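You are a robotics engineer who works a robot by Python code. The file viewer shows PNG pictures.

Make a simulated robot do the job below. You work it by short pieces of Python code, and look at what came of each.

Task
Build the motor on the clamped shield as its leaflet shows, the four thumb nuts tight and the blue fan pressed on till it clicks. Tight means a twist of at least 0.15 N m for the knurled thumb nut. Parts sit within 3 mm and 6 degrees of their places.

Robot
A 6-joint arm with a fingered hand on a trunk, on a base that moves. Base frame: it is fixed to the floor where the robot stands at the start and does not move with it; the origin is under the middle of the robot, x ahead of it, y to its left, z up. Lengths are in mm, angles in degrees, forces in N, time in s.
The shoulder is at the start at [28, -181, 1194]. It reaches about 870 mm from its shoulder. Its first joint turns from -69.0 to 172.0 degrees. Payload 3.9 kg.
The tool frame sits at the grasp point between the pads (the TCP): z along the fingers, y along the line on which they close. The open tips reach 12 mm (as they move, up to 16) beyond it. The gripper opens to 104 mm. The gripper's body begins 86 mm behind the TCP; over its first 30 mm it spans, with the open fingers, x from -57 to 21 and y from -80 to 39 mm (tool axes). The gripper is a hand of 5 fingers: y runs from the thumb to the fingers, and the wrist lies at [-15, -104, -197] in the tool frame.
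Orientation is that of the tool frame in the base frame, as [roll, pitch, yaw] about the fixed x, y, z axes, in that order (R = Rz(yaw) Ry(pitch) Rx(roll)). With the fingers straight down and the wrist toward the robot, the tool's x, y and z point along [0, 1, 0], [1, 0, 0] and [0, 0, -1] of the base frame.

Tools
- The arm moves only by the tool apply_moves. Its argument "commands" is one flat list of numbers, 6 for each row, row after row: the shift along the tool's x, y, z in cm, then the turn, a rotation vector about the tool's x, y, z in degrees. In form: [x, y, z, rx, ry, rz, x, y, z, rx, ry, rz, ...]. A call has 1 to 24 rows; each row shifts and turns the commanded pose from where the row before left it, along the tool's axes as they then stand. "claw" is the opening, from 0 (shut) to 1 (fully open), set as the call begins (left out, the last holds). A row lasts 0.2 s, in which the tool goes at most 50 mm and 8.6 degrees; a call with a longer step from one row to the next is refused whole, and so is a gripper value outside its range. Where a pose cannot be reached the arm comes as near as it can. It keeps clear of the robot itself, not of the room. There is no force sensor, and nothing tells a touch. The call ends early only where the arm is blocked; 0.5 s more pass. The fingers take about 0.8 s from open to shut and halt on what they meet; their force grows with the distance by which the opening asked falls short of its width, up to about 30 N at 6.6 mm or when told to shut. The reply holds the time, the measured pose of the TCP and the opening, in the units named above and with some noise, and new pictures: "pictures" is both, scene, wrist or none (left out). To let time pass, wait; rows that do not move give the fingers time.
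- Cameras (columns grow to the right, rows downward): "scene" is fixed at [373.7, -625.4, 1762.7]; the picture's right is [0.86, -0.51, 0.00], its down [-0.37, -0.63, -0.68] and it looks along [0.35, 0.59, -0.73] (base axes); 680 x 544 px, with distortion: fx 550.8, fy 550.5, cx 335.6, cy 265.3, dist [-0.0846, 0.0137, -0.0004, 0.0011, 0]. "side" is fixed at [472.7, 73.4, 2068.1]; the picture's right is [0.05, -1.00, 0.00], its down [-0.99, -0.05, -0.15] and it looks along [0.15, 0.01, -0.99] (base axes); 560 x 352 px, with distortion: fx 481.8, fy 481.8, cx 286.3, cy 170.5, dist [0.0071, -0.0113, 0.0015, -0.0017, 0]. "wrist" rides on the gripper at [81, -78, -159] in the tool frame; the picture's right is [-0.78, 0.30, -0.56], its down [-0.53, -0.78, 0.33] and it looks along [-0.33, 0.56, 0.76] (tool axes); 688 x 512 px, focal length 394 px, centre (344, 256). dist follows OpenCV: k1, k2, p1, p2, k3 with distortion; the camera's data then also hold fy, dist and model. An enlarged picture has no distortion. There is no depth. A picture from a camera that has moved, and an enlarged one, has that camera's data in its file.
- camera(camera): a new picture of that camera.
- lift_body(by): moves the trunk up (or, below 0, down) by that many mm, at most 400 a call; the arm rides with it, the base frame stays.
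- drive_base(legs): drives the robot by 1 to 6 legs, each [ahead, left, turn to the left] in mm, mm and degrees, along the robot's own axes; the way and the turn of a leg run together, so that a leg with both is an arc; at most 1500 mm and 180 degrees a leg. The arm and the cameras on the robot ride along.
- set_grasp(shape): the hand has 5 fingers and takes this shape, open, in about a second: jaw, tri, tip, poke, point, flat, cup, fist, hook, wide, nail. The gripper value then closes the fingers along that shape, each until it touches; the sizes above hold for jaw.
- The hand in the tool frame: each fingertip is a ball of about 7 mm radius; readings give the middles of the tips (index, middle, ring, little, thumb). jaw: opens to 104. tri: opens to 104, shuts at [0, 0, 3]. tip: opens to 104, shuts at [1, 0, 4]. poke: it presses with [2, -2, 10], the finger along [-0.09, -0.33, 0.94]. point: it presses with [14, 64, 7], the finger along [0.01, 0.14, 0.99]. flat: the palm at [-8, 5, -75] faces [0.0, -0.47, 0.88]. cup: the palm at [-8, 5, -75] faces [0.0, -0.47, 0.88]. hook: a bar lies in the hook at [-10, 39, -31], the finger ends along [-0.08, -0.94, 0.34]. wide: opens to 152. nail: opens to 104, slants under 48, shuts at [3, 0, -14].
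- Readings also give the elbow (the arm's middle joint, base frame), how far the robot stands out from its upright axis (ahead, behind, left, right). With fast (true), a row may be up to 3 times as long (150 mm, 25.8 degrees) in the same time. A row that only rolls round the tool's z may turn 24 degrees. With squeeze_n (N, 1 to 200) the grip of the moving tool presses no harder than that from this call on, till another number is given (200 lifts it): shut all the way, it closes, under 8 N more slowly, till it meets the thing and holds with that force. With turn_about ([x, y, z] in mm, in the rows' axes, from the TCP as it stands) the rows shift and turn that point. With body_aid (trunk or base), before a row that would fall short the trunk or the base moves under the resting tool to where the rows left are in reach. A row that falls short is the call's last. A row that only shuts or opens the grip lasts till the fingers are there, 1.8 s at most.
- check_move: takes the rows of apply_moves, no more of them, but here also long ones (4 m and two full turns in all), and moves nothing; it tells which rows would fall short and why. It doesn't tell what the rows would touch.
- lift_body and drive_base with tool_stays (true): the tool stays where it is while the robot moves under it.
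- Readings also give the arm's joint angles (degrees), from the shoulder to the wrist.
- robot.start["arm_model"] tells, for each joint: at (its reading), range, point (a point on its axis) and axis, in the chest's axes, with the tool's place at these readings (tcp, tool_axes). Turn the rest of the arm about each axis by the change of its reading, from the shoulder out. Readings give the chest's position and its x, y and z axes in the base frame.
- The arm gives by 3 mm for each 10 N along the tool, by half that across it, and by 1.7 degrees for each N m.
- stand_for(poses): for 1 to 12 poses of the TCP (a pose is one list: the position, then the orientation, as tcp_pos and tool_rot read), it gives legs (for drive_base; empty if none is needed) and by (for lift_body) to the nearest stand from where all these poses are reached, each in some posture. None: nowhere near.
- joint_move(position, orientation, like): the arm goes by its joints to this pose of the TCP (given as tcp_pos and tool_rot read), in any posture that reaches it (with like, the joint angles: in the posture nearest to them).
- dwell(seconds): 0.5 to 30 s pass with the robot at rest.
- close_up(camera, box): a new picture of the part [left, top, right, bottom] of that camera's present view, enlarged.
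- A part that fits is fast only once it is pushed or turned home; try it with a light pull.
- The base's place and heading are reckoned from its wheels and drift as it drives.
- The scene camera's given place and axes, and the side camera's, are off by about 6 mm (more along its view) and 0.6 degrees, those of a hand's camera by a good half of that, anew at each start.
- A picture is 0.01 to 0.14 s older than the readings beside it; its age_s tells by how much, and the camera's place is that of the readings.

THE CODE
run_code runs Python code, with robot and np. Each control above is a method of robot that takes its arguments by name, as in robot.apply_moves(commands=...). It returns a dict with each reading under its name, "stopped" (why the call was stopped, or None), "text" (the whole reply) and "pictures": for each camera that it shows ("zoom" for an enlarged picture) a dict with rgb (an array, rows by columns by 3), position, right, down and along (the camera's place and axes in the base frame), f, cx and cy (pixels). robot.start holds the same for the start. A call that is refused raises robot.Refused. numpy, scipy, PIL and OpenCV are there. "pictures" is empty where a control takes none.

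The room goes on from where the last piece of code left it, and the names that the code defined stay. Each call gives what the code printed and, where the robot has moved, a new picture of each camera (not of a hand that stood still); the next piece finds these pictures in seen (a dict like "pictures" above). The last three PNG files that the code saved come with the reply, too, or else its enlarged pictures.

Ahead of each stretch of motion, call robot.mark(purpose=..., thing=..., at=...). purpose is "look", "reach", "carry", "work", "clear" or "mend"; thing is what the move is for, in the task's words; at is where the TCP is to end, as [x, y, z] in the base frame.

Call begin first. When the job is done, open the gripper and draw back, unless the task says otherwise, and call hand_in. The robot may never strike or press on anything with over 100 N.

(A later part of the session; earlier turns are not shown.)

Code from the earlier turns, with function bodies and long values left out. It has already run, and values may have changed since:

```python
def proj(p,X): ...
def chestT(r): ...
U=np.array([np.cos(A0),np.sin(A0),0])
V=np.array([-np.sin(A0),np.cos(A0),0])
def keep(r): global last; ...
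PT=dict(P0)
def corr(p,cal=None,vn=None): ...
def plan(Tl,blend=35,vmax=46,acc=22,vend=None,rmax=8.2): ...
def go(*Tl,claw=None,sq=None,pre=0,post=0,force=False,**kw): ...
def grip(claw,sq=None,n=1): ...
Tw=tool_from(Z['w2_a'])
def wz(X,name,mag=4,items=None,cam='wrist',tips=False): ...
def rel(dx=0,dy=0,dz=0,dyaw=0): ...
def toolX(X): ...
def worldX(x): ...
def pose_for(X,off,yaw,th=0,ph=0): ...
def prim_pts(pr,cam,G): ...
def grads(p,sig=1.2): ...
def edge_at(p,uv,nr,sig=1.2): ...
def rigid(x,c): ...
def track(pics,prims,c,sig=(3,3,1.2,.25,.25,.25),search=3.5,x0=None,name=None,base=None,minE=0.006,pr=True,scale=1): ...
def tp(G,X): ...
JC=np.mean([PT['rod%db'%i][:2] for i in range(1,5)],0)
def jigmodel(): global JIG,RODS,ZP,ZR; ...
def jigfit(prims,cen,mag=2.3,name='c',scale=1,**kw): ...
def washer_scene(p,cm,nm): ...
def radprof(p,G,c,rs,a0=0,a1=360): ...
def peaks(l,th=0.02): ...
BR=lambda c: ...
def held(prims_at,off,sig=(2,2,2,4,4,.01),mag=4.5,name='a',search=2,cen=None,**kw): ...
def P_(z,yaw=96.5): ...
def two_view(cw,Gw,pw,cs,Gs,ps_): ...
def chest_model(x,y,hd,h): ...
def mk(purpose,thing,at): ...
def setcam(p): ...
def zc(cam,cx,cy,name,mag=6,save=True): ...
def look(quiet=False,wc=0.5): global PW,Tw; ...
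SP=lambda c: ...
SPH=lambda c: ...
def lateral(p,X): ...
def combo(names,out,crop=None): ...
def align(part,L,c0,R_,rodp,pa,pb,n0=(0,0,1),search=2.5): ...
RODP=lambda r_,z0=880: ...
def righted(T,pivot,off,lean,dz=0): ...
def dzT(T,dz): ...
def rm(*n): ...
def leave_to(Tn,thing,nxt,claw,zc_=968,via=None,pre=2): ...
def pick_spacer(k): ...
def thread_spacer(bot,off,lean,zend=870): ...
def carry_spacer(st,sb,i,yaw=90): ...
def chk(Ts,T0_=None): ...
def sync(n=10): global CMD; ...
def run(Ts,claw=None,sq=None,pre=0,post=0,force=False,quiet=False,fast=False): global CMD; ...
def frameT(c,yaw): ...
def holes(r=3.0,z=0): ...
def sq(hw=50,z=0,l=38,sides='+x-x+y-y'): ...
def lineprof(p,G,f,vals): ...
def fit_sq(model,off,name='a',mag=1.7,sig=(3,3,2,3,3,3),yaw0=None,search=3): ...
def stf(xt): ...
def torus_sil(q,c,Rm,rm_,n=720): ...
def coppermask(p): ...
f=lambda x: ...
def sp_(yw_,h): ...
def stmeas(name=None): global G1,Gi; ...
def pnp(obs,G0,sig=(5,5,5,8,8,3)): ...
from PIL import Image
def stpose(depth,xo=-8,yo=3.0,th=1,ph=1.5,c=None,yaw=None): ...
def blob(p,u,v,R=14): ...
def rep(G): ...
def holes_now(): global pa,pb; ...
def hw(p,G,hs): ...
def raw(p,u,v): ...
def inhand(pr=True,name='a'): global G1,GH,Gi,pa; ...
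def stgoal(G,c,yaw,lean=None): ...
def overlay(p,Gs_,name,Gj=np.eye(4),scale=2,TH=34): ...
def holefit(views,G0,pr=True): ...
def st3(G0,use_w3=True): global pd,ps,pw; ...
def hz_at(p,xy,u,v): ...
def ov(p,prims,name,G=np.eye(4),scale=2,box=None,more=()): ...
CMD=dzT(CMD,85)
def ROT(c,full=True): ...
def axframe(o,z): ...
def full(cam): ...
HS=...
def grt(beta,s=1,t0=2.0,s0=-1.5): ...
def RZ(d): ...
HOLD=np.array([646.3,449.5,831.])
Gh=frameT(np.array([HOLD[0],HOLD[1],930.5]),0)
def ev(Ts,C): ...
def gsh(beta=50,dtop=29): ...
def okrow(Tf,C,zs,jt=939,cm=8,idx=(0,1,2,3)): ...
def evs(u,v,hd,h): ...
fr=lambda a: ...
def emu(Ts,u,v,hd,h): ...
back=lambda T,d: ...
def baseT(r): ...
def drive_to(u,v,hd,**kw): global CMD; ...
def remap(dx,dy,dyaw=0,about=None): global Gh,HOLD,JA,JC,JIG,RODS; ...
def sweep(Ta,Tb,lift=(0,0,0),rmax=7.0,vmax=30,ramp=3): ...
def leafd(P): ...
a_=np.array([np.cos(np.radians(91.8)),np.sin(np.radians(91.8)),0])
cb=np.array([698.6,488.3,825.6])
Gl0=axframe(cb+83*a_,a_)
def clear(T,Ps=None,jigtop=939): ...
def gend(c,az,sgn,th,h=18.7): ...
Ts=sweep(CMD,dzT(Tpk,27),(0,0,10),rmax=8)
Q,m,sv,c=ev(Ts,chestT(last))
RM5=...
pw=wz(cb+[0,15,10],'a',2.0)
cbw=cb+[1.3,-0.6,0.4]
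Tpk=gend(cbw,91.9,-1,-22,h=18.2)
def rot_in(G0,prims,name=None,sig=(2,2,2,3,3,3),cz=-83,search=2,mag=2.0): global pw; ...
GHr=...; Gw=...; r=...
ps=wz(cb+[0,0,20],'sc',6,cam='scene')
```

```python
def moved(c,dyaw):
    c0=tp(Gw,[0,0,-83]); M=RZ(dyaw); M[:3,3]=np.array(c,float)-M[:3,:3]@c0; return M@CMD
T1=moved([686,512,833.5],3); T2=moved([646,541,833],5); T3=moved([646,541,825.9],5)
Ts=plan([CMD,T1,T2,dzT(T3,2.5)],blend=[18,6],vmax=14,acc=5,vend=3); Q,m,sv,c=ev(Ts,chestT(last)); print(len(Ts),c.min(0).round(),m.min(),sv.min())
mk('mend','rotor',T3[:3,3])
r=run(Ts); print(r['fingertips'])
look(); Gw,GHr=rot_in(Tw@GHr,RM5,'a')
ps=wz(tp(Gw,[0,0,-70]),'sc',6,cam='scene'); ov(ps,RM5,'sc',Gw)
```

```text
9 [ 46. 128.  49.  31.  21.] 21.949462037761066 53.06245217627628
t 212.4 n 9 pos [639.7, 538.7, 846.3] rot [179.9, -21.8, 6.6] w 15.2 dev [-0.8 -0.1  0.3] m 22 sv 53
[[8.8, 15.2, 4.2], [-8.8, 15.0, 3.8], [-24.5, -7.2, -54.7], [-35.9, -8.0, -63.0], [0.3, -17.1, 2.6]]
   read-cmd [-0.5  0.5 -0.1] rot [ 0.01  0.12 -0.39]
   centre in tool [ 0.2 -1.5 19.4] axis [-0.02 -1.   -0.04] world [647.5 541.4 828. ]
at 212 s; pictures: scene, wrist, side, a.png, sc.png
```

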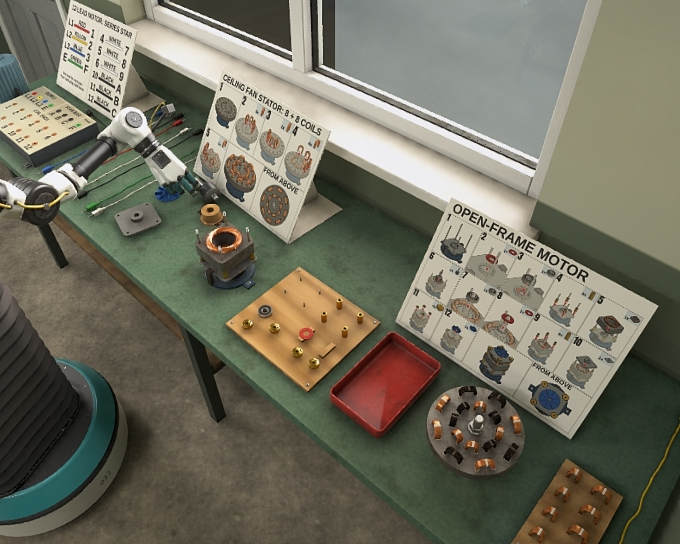

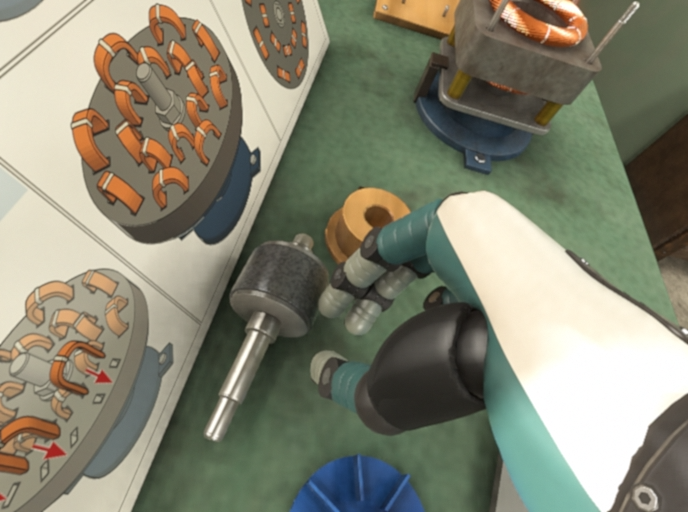

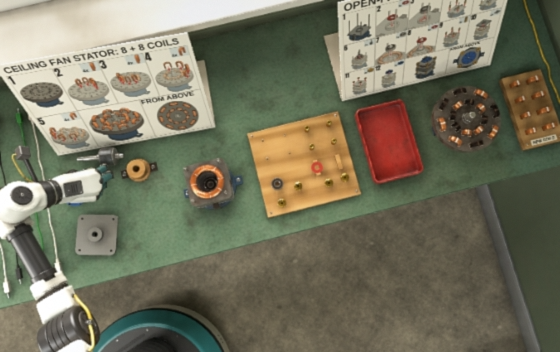

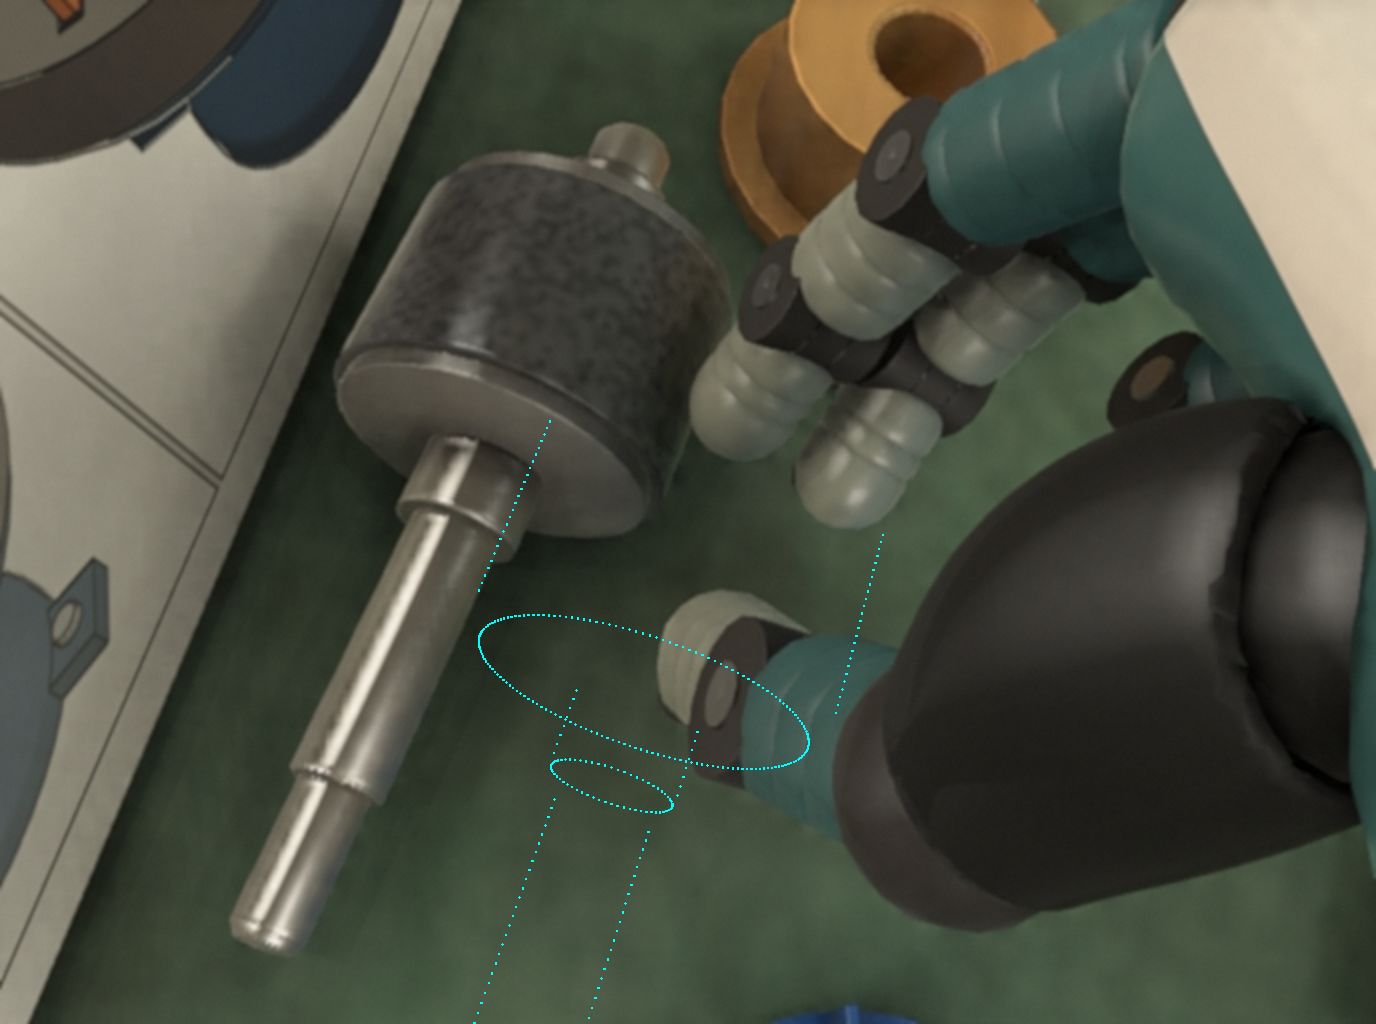

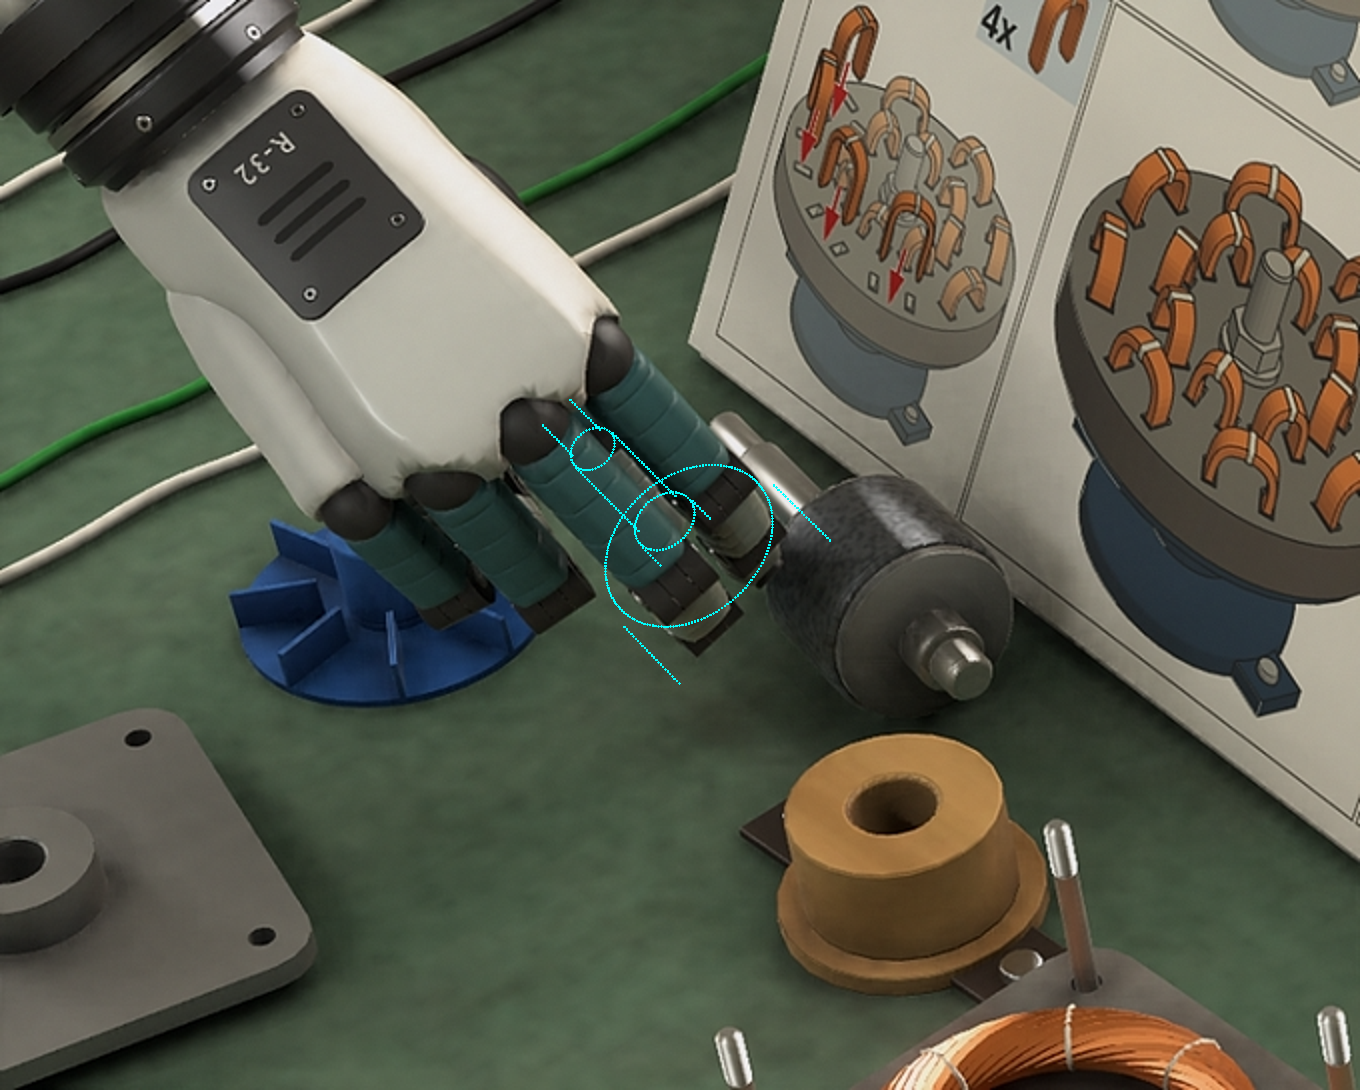

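```python
cz=np.array([680,520,825.])
pw=wz(cz+[0,15,0],'a',2.0); ps=wz(cz,'sc',6,cam='scene'); pd=wz(cz,'sd',6,cam='side')
def lying(c,az):
    a=np.array([np.cos(np.radians(az)),np.sin(np.radians(az)),0]); return axframe(np.array(c,float)+83*a,a)
best=None
for x in np.arange(670,692,4.):
  for y in (510,516,522):
    G=track([pw],RM5,[x,y,826],base=lying([x,y,826],97),sig=(3,3,.5,.3,.3,3),search=2,pr=False)
    qd=corr(pw,None,{}); L=[prim_pts(a,qd['position'],G) for a in RM5]; P=np.concatenate([l[0] for l in L]); Tn=np.concatenate([l[1] for l in L]); uv=proj(qd,P); tv=proj(qd,P+.1*Tn)-uv; tv/=np.linalg.norm(tv,axis=1,keepdims=True)
    sc_=np.sqrt(np.minimum(edge_at(pw,uv,np.c_[-tv[:,1],tv[:,0]]),.05)).mean()
    if best is None or sc_>best[0]: best=(sc_,G)
Gw=best[1]; cb=tp(Gw,[0,0,-83]); azr=np.degrees(np.arctan2(Gw[1,2],Gw[0,2])); print(cb,azr)
for p,nm in ((pw,'a'),(ps,'sc'),(pd,'sd')): ov(p,RM5+[('circ',[0,0,-101],21.5)],nm,Gw)
qw=corr(pw,None,{})
```

```text
[679.53 522.48 826.92] 96.81099338378408
at 212 s; pictures: a.png, sc.png, sd.png
```

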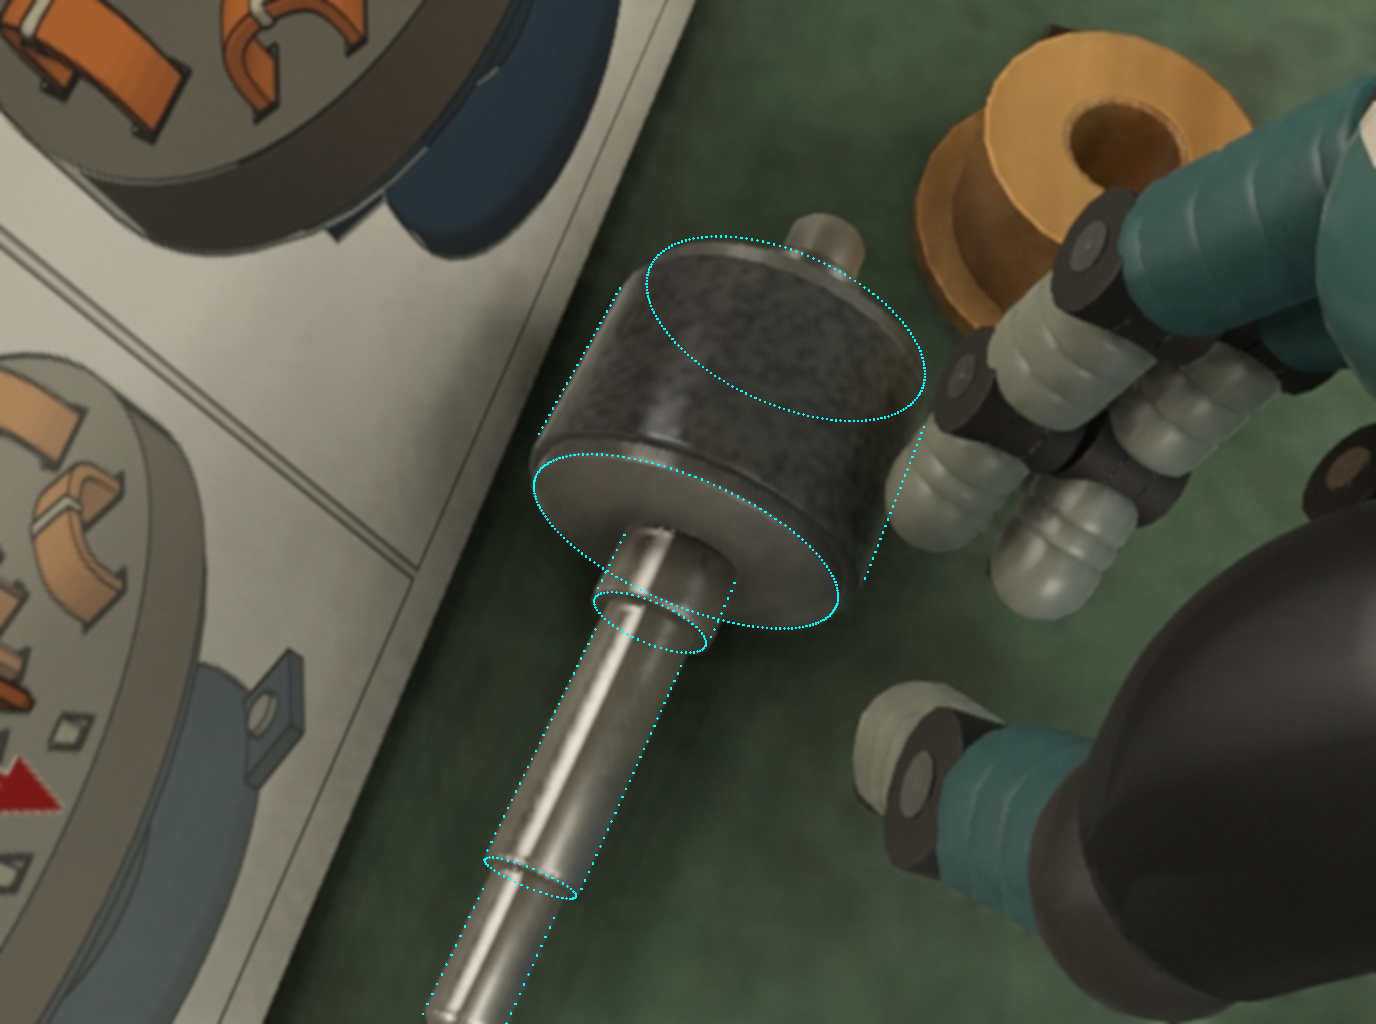

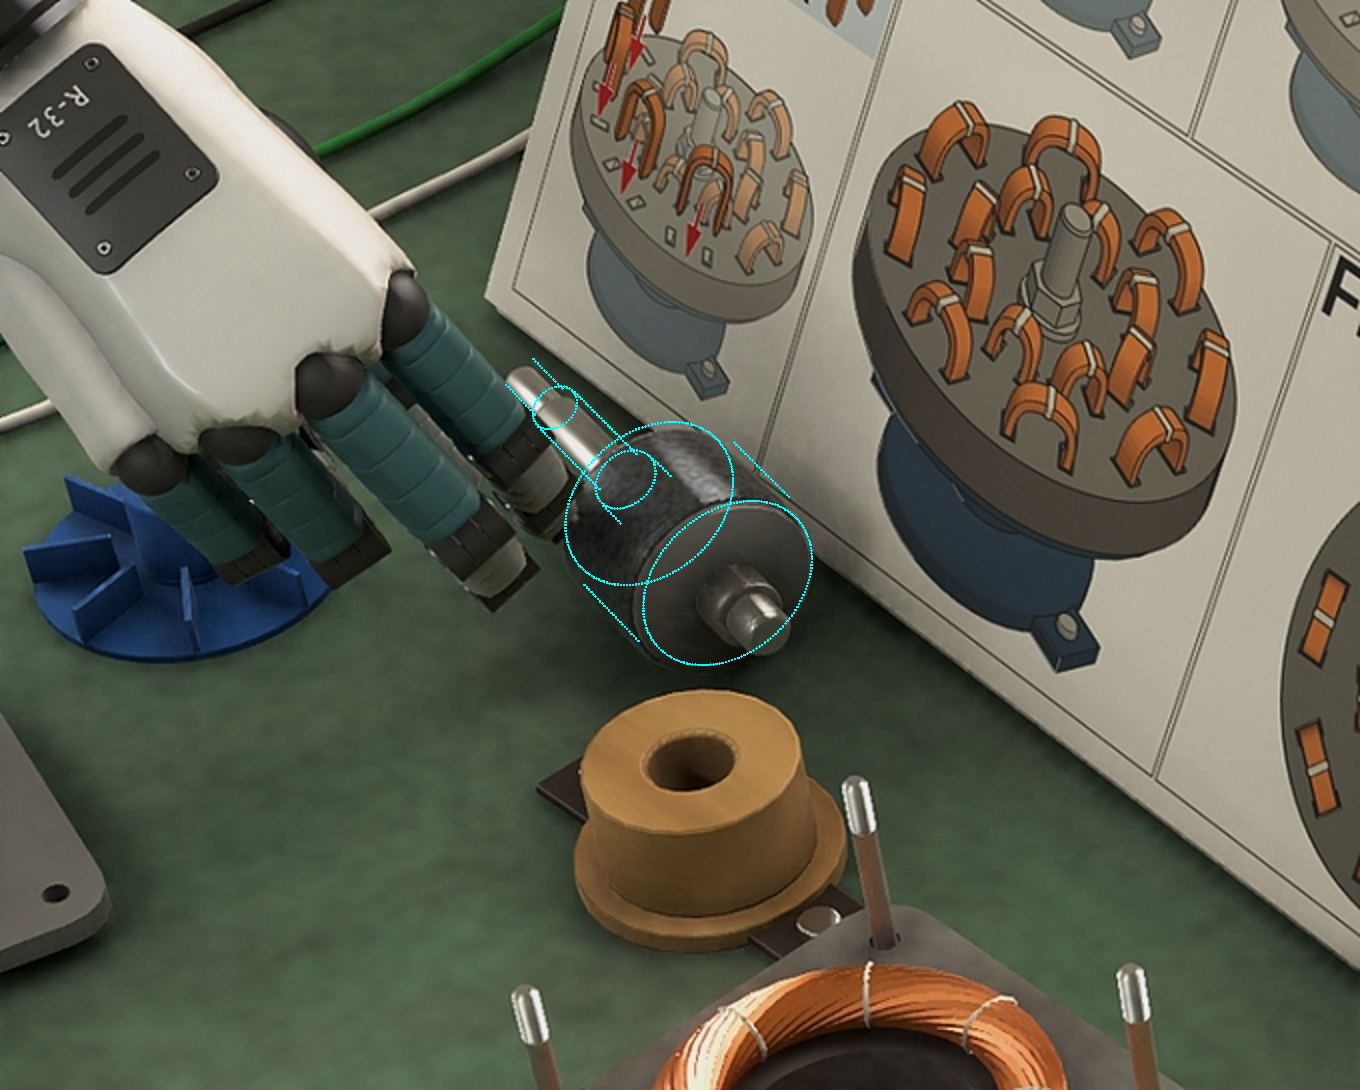

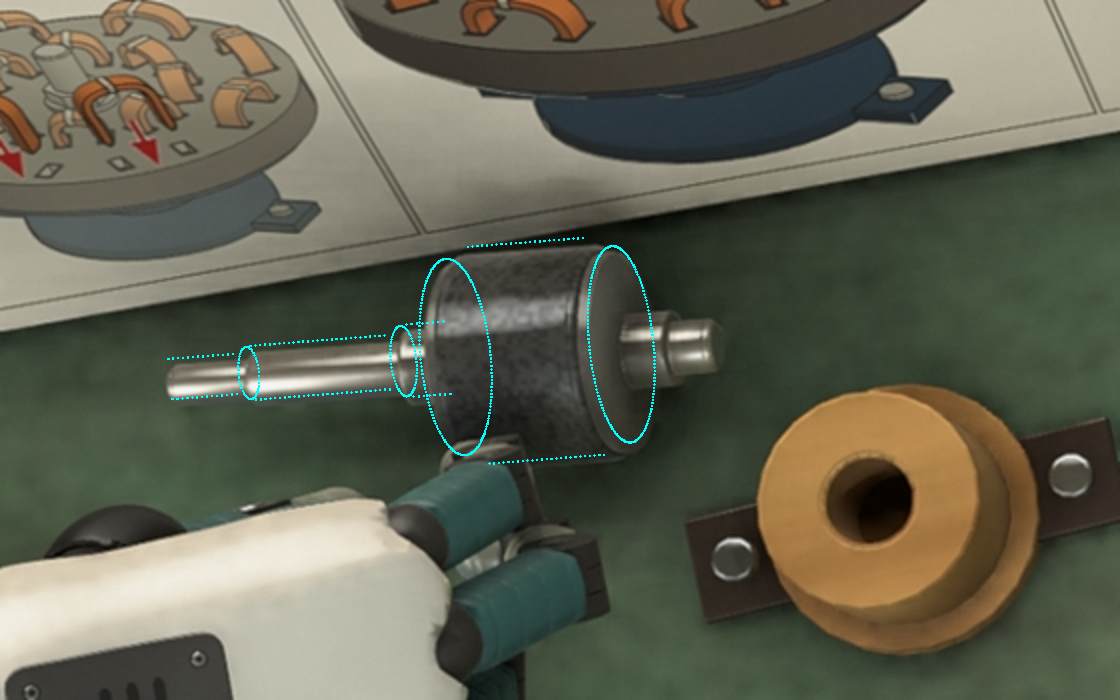

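```python
cb=np.array([679.0,522.4,826.2]); Gl0=lying(cb,96.8)
GRT=grt(67,t0=-2.0); Tpk=Gl0@RZ(-12)@GRT; Tpre=dzT(Tpk,46)
mk('mend','rotor',Tpk[:3,3])
Ts=sweep(CMD,Tpre,(-14,0,22),rmax=8); Q,m,sv,c=ev(Ts+[Tpk],chestT(last)); print(len(Ts),c.min(0).round(),m.min(),sv.min())
def rotor_gap(T,G,tips):
    P=tp(np.linalg.inv(G),np.array(tips)@T[:3,:3].T+T[:3,3]) if False else (np.array(tips)@T[:3,:3].T+T[:3,3]-G[:3,3])@G[:3,:3]
    rr=np.hypot(P[:,0],P[:,1]); z=P[:,2]
    d1=np.hypot(np.maximum(rr-24,0),np.maximum(np.abs(z+83)-18,0)); d2=np.hypot(np.maximum(rr-7,0),np.maximum(np.abs(z+61)-61,0)); return np.minimum(d1,d2).min()-7
tps=[[8.7,35,4],[-9,35,4],[0,-35,3],[8.7,15,4],[0,-17,3]]
print([round(rotor_gap(T,Gl0,tps[:3] )) for T in Ts])
```

```text
15 [ 23. 165.  10.  33.  40.] 22.61483748823501 78.47489842395139
[3, 6, 11, 16, 21, 25, 28, 29, 30, 30, 30, 28, 22, 18, 17]
at 212 s; pictures: none, as the robot has not moved
```

```python
Ts=sweep(CMD,Tpre,(-28,0,26),rmax=8)
r=run(Ts,claw=0.53); print(r['fingertips']); look()
pw=wz(cb+[0,15,10],'a',2.0); Gw=track([pw],RM5,cb,base=Gl0,sig=(3,3,1,.5,.5,.7),search=3,name='a',scale=2); print(tp(Gw,[0,0,-83])-cb)
ps=wz(cb+[0,0,20],'sc',6,cam='scene',tips=True); pd=wz(cb+[0,0,20],'sd',6,cam='side',tips=True)
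```

```text
t 216.1 n 15 pos [677.6, 524.1, 870.2] rot [167.3, 22.6, 91.8] w 54.2 dev [-1.5 -1.3 -0. ] m 22 sv 80
[[9.4, 34.2, 4.3], [-8.7, 33.8, 4.3], [-24.5, -7.2, -54.7], [-35.9, -8.0, -63.0], [-0.8, -36.0, 3.5]]
   read-cmd [-0.8 -1.6  0.3] rot [-0.15  0.26 -0.15]
   fit [-2.3  -0.32  0.89  0.09  0.01 -0.33] sd [0.24 0.22 0.3  0.19 0.5  0.16] pts 200 / 424 mad 0.162
[-2.3  -0.32  0.89]
at 216 s; pictures: scene, wrist, side, a.png, sc.png, sd.png
```

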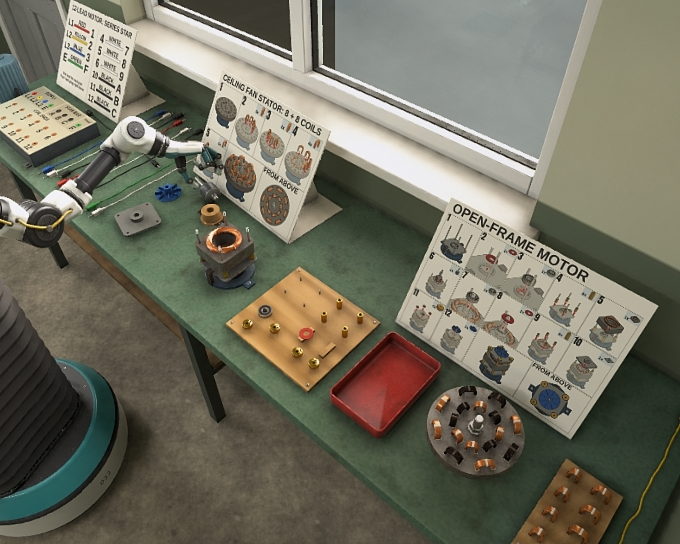

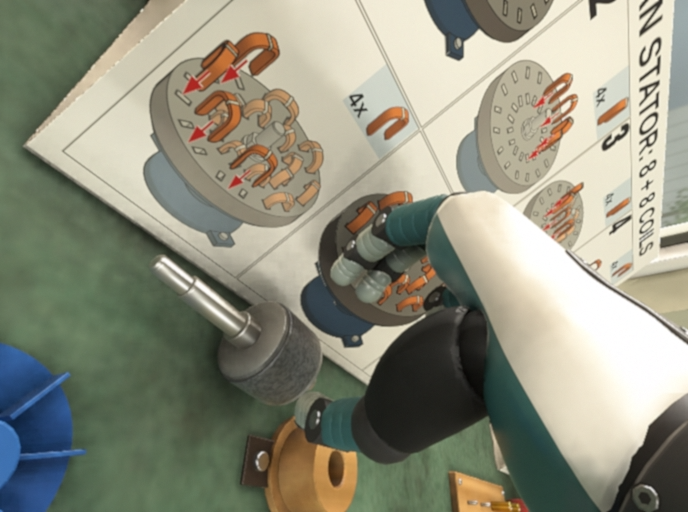

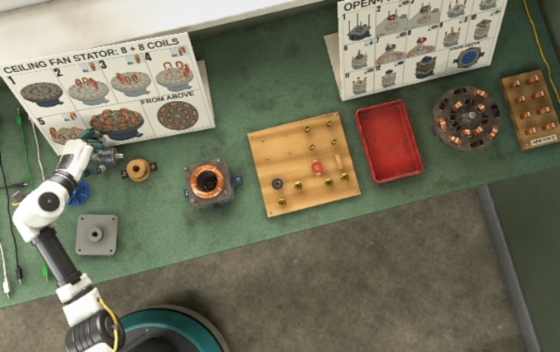

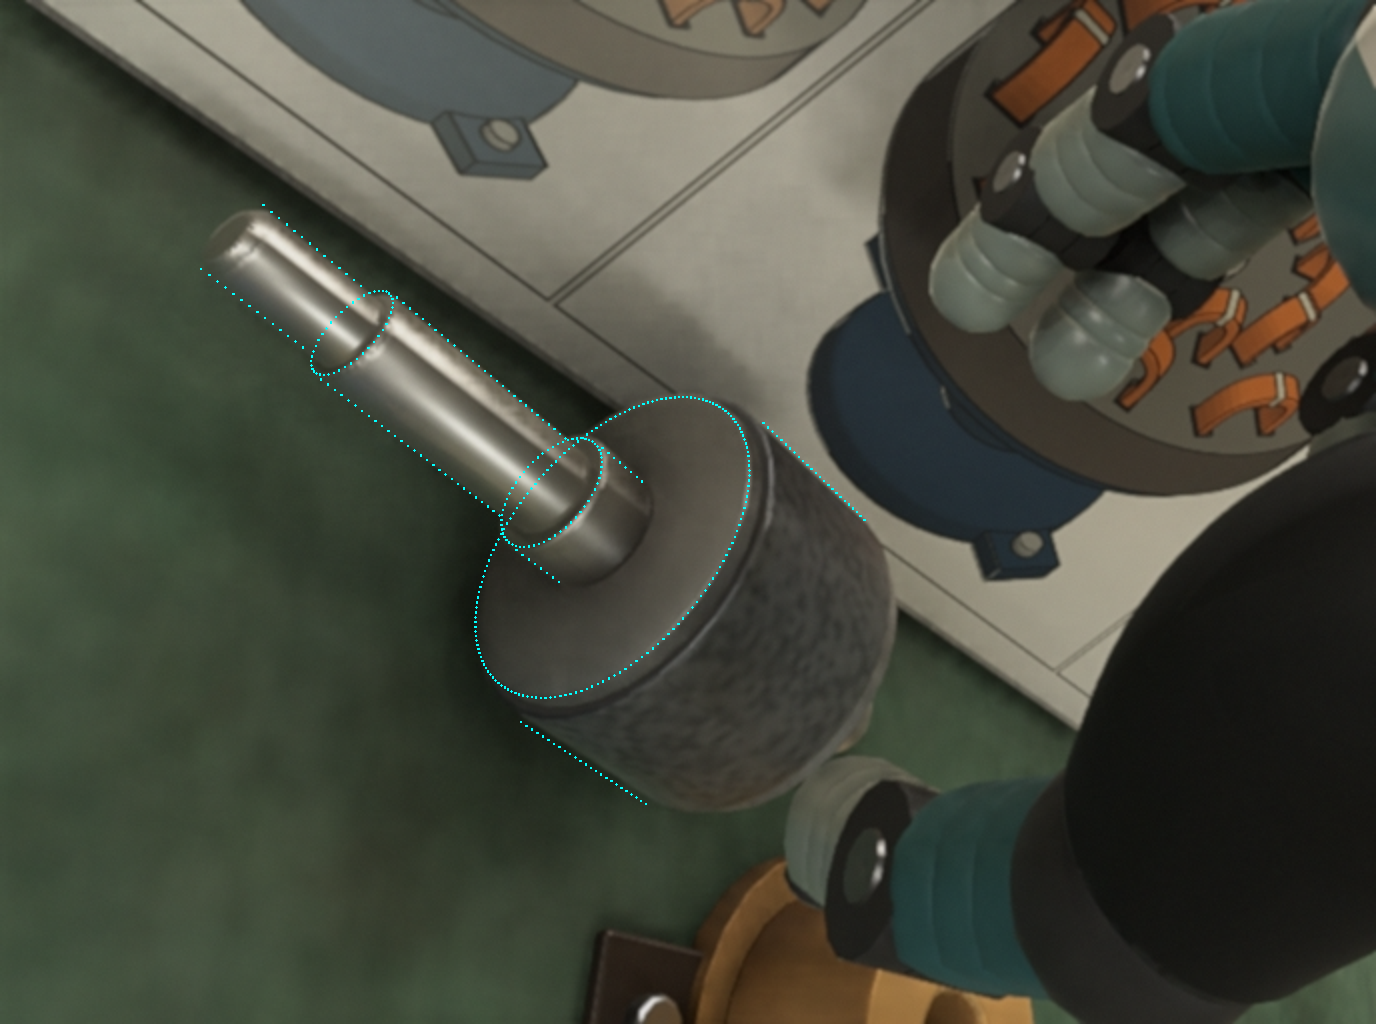

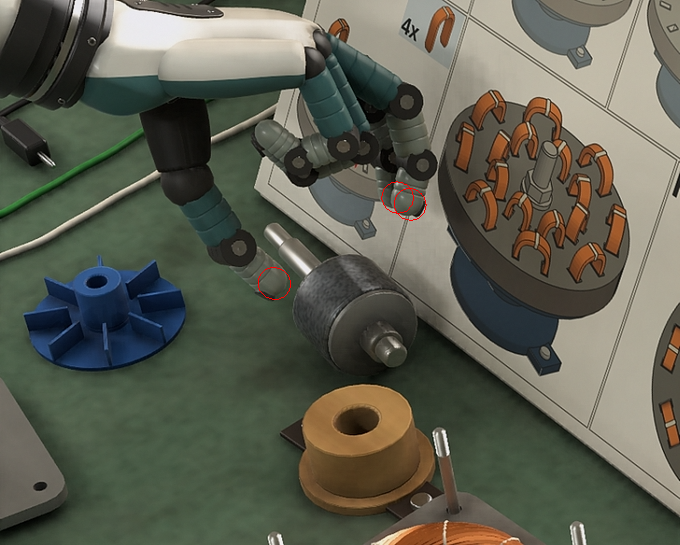

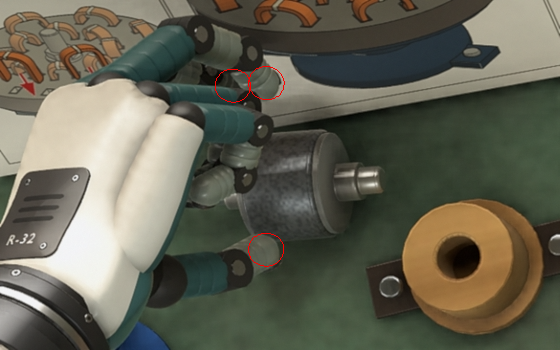

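```python
cb=cb+[-1.9,-0.3,0]; Gl0=lying(cb,96.6)
Tpk=Gl0@RZ(-12)@GRT; Tpk[:3,3]+=(CMD[:3,3]-Tw[:3,3])*[1,1,0]
r=go(dzT(Tpk,30),Tpk,blend=10,vmax=14,acc=10,vend=5)
Gw,GHr=rot_in(Gl0,RM5)
r=grip(0,200,n=2); print(r['fingertips'])
Gw,GHr=rot_in(Gw,RM5)
r=go(rel(0,0,7),vmax=3,acc=3); print(r['fingertips'])
look(); Gw,GHr=rot_in(Tw@GHr,RM5,'a')
def rawshot(name):
    p=robot.close_up(camera='wrist',box=[200,200,430,420])['pictures']; p=list(p.values())[0]; return p
A0=rawshot('x')
r=keep(robot.dwell(seconds=2.0)); print(r['time'],r['gripper_width'],r['fingertips'])
A1=rawshot('x')
look(); Gw,GHr=rot_in(Tw@GHr,RM5,'a')
im=np.dstack([np.array(A0['rgb']).mean(2),np.array(A1['rgb']).mean(2),np.array(A1['rgb']).mean(2)]); Image.fromarray(np.clip(im*1.5,0,255).astype('uint8')).save('d.png')
ps=wz(cb+[0,0,20],'sc',6,cam='scene')
```

```text
t 217.7 n 5 pos [676.2, 524.1, 824.2] rot [167.3, 22.6, 91.6] w 54.2 dev [-1.4 -1.8 -0. ] m 32 sv 79
   centre in tool [-3.1  0.1 -2.1] axis [ 0.92 -0.01 -0.39] world [676.6 523.  827.3]
t 219.2 n 2 pos [676.5, 524.4, 824.0] rot [167.3, 22.7, 91.6] w 37.4 dev [-1.1 -1.5 -0.2] m 32 sv 79
   tips [[8.6, 28.6, 3.8], [-9.3, 28.4, 4.2], [0.1, -26.4, 2.3]]
[[8.6, 28.6, 3.8], [-9.3, 28.4, 4.2], [-24.7, -7.0, -61.2], [-35.5, -7.7, -67.7], [0.1, -26.4, 2.3]]
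   centre in tool [-3.3 -1.  -1.7] axis [ 0.92  0.01 -0.39] world [675.8 522.7 826.7]
t 220.5 n 3 pos [675.6, 526.1, 831.0] rot [167.3, 22.6, 91.6] w 36.1 dev [-2.   0.2 -0.2] m 32 sv 79
[[8.6, 28.6, 3.8], [-9.3, 28.4, 4.2], [-25.2, -5.2, -64.9], [-37.7, -5.9, -70.0], [1.4, -27.5, 2.5]]
   read-cmd [-1.4  0.2  0. ] rot [-0.1   0.25 -0.06]
   centre in tool [-2.9 -1.3 -1.2] axis [ 0.91  0.02 -0.41] world [675.4 523.7 833.2]
222.5 36.0 [[8.8, 28.1, 3.9], [-8.4, 28.7, 3.6], [-25.0, -3.5, -65.1], [-37.7, -5.9, -70.0], [0.3, -26.9, 3.1]]
   read-cmd [-1.4  0.1 -0.1] rot [-0.1   0.24 -0.07]
   centre in tool [-2.7 -1.9 -2. ] axis [ 0.91  0.01 -0.42] world [674.7 524.  833.6]
at 222 s; pictures: scene, wrist, side, a.png, d.png, sc.png
```

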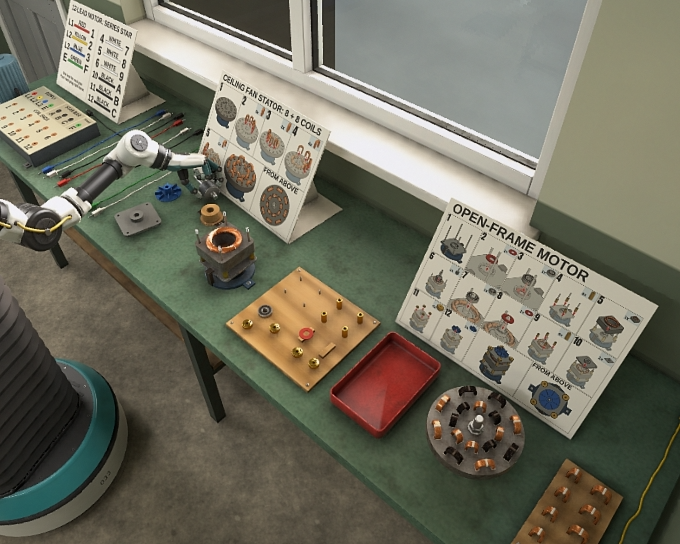

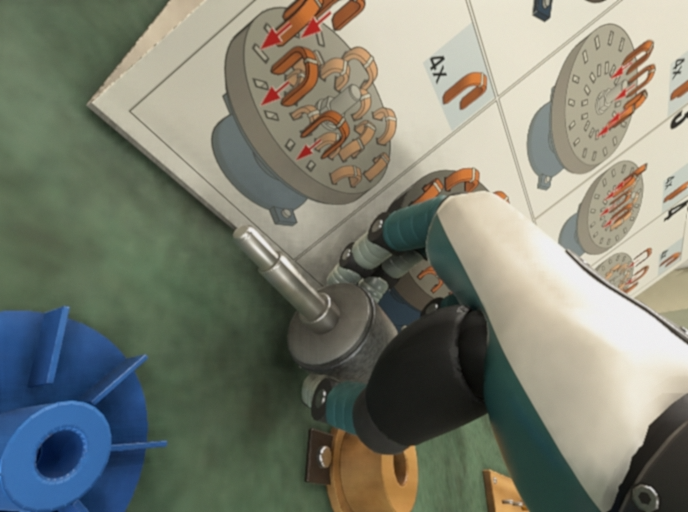

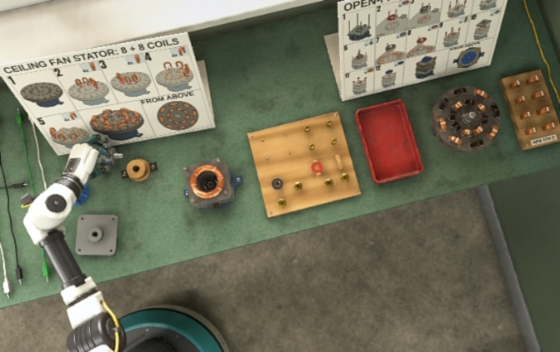

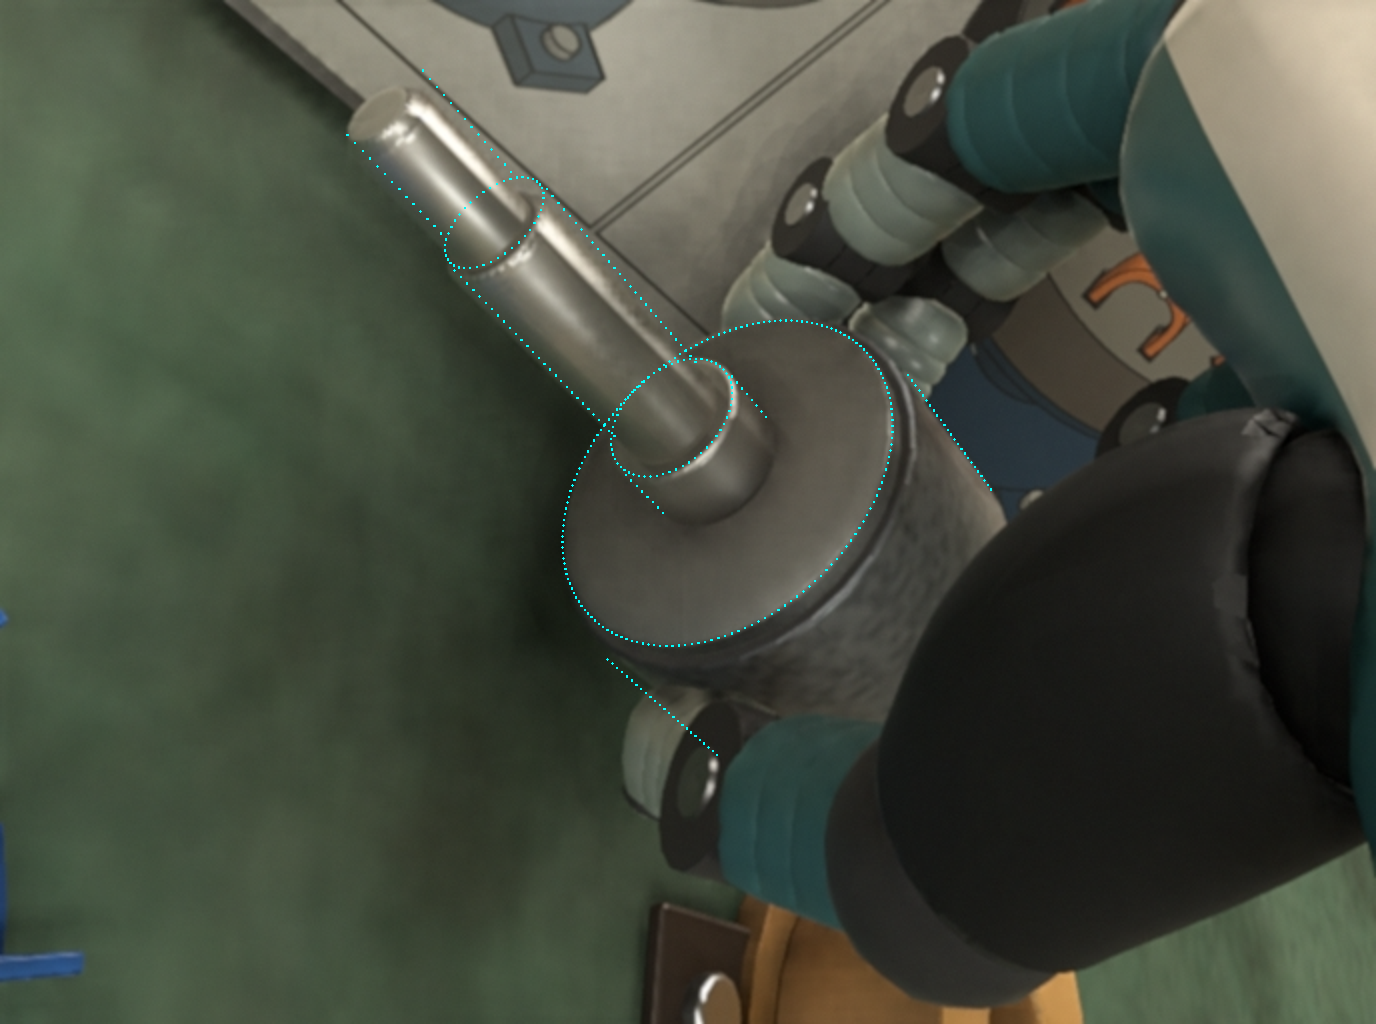

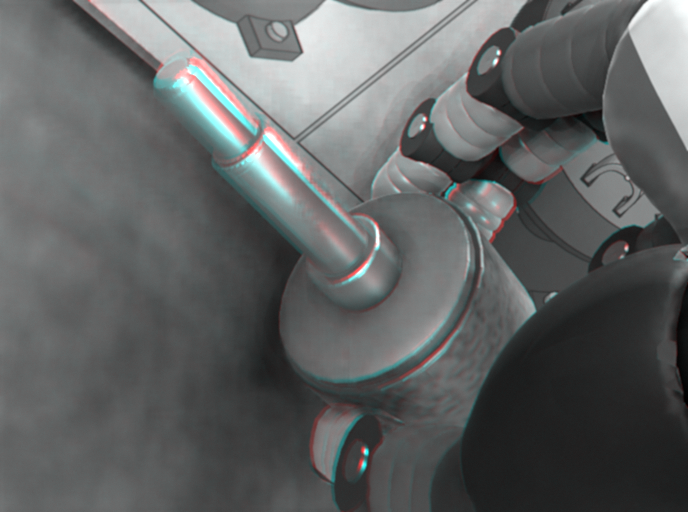

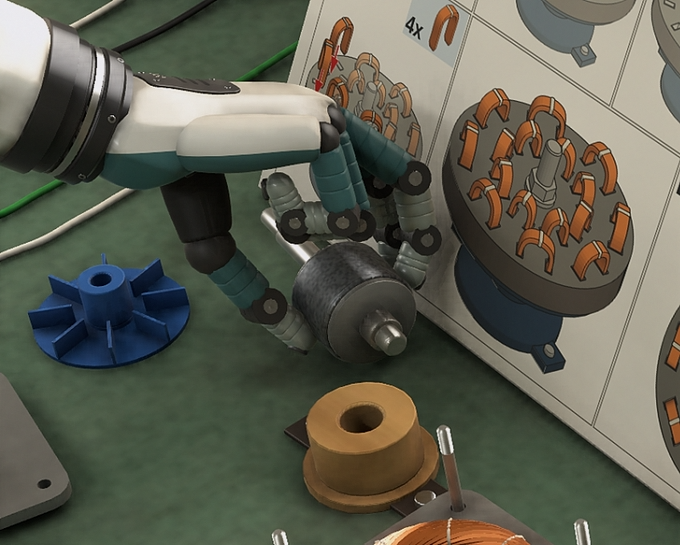

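```python
def ortho(H):
    a=H[:3,2]; t=np.array([-a[2],0,a[0]]); y=-t-(-t@a)*a; y/=np.linalg.norm(y); G=H.copy(); G[:3,:3]=np.c_[np.cross(y,a),y,a]; return G
a_t=np.array([0.915,0.005,-0.403]); a_t/=np.linalg.norm(a_t); GHr=ortho(axframe(np.array([-2.8,-1.5,-1.5])+83*a_t,a_t))
Tov=dzT(Gh@RZ(116)@np.linalg.inv(GHr),33)
Ts=sweep(CMD,Tov,(-6,0,20),rmax=6); Q,m,sv,c=ev(Ts+[dzT(Tov,-33)],chestT(last)); print(len(Ts),c.min(0).round(),m.min(),sv.min())
for T in Ts[::3]:
    G=T@GHr; print(T[:3,3].round(0),'tip gap',leafd(G[:3,3]).round(0),'short end',(tp(G,[0,0,-121])-HOLD).round(0))
k=len(Ts)//3; Tm=Ts[k]
mk('mend','rotor',Tov[:3,3]-[0,0,33])
A0=rawshot('x')
r=run(sweep(CMD,Tm,(0,0,3),rmax=6,ramp=2)); print(r['fingertips'])
A1=rawshot('x'); im=np.hstack([np.array(A0['rgb']),np.array(A1['rgb'])]); Image.fromarray(im).save('d.png')
look(); Gw,GH2=rot_in(Tw@GHr,RM5,'a')
```

```text
20 [ 7. 55. 17. 43.  6.] 16.939122297535476 60.8220781118525
[677. 525. 833.] tip gap [40.] short end [30. 40.  3.]
[670. 513. 850.] tip gap [56.] short end [20. 29. 11.]
[664. 499. 866.] tip gap [76.] short end [ 9. 19. 17.]
[659. 485. 877.] tip gap [96.] short end [ 2. 11. 19.]
[655. 472. 883.] tip gap [115.] short end [-2.  6. 18.]
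[653. 458. 885.] tip gap [131.] short end [-2.  3. 16.]
[652. 446. 883.] tip gap [143.] short end [-0.  0. 12.]
t 224.4 n 8 pos [661.8, 499.5, 865.5] rot [159.2, -6.3, 75.1] w 36.1 dev [-2.   0.1 -0.1] m 32 sv 82
[[9.0, 26.7, 4.0], [-8.4, 28.7, 3.6], [-25.0, -3.5, -65.1], [-37.7, -5.9, -70.0], [-1.0, -26.9, 2.5]]
   read-cmd [-2.1 -0.7  0.3] rot [-0.07  0.55  0.12]
   centre in tool [-3.9 -1.1 -1.1] axis [ 0.91 -0.03 -0.42] world [660.4 495.7 866. ]
at 224 s; pictures: scene, wrist, side, d.png, a.png
```

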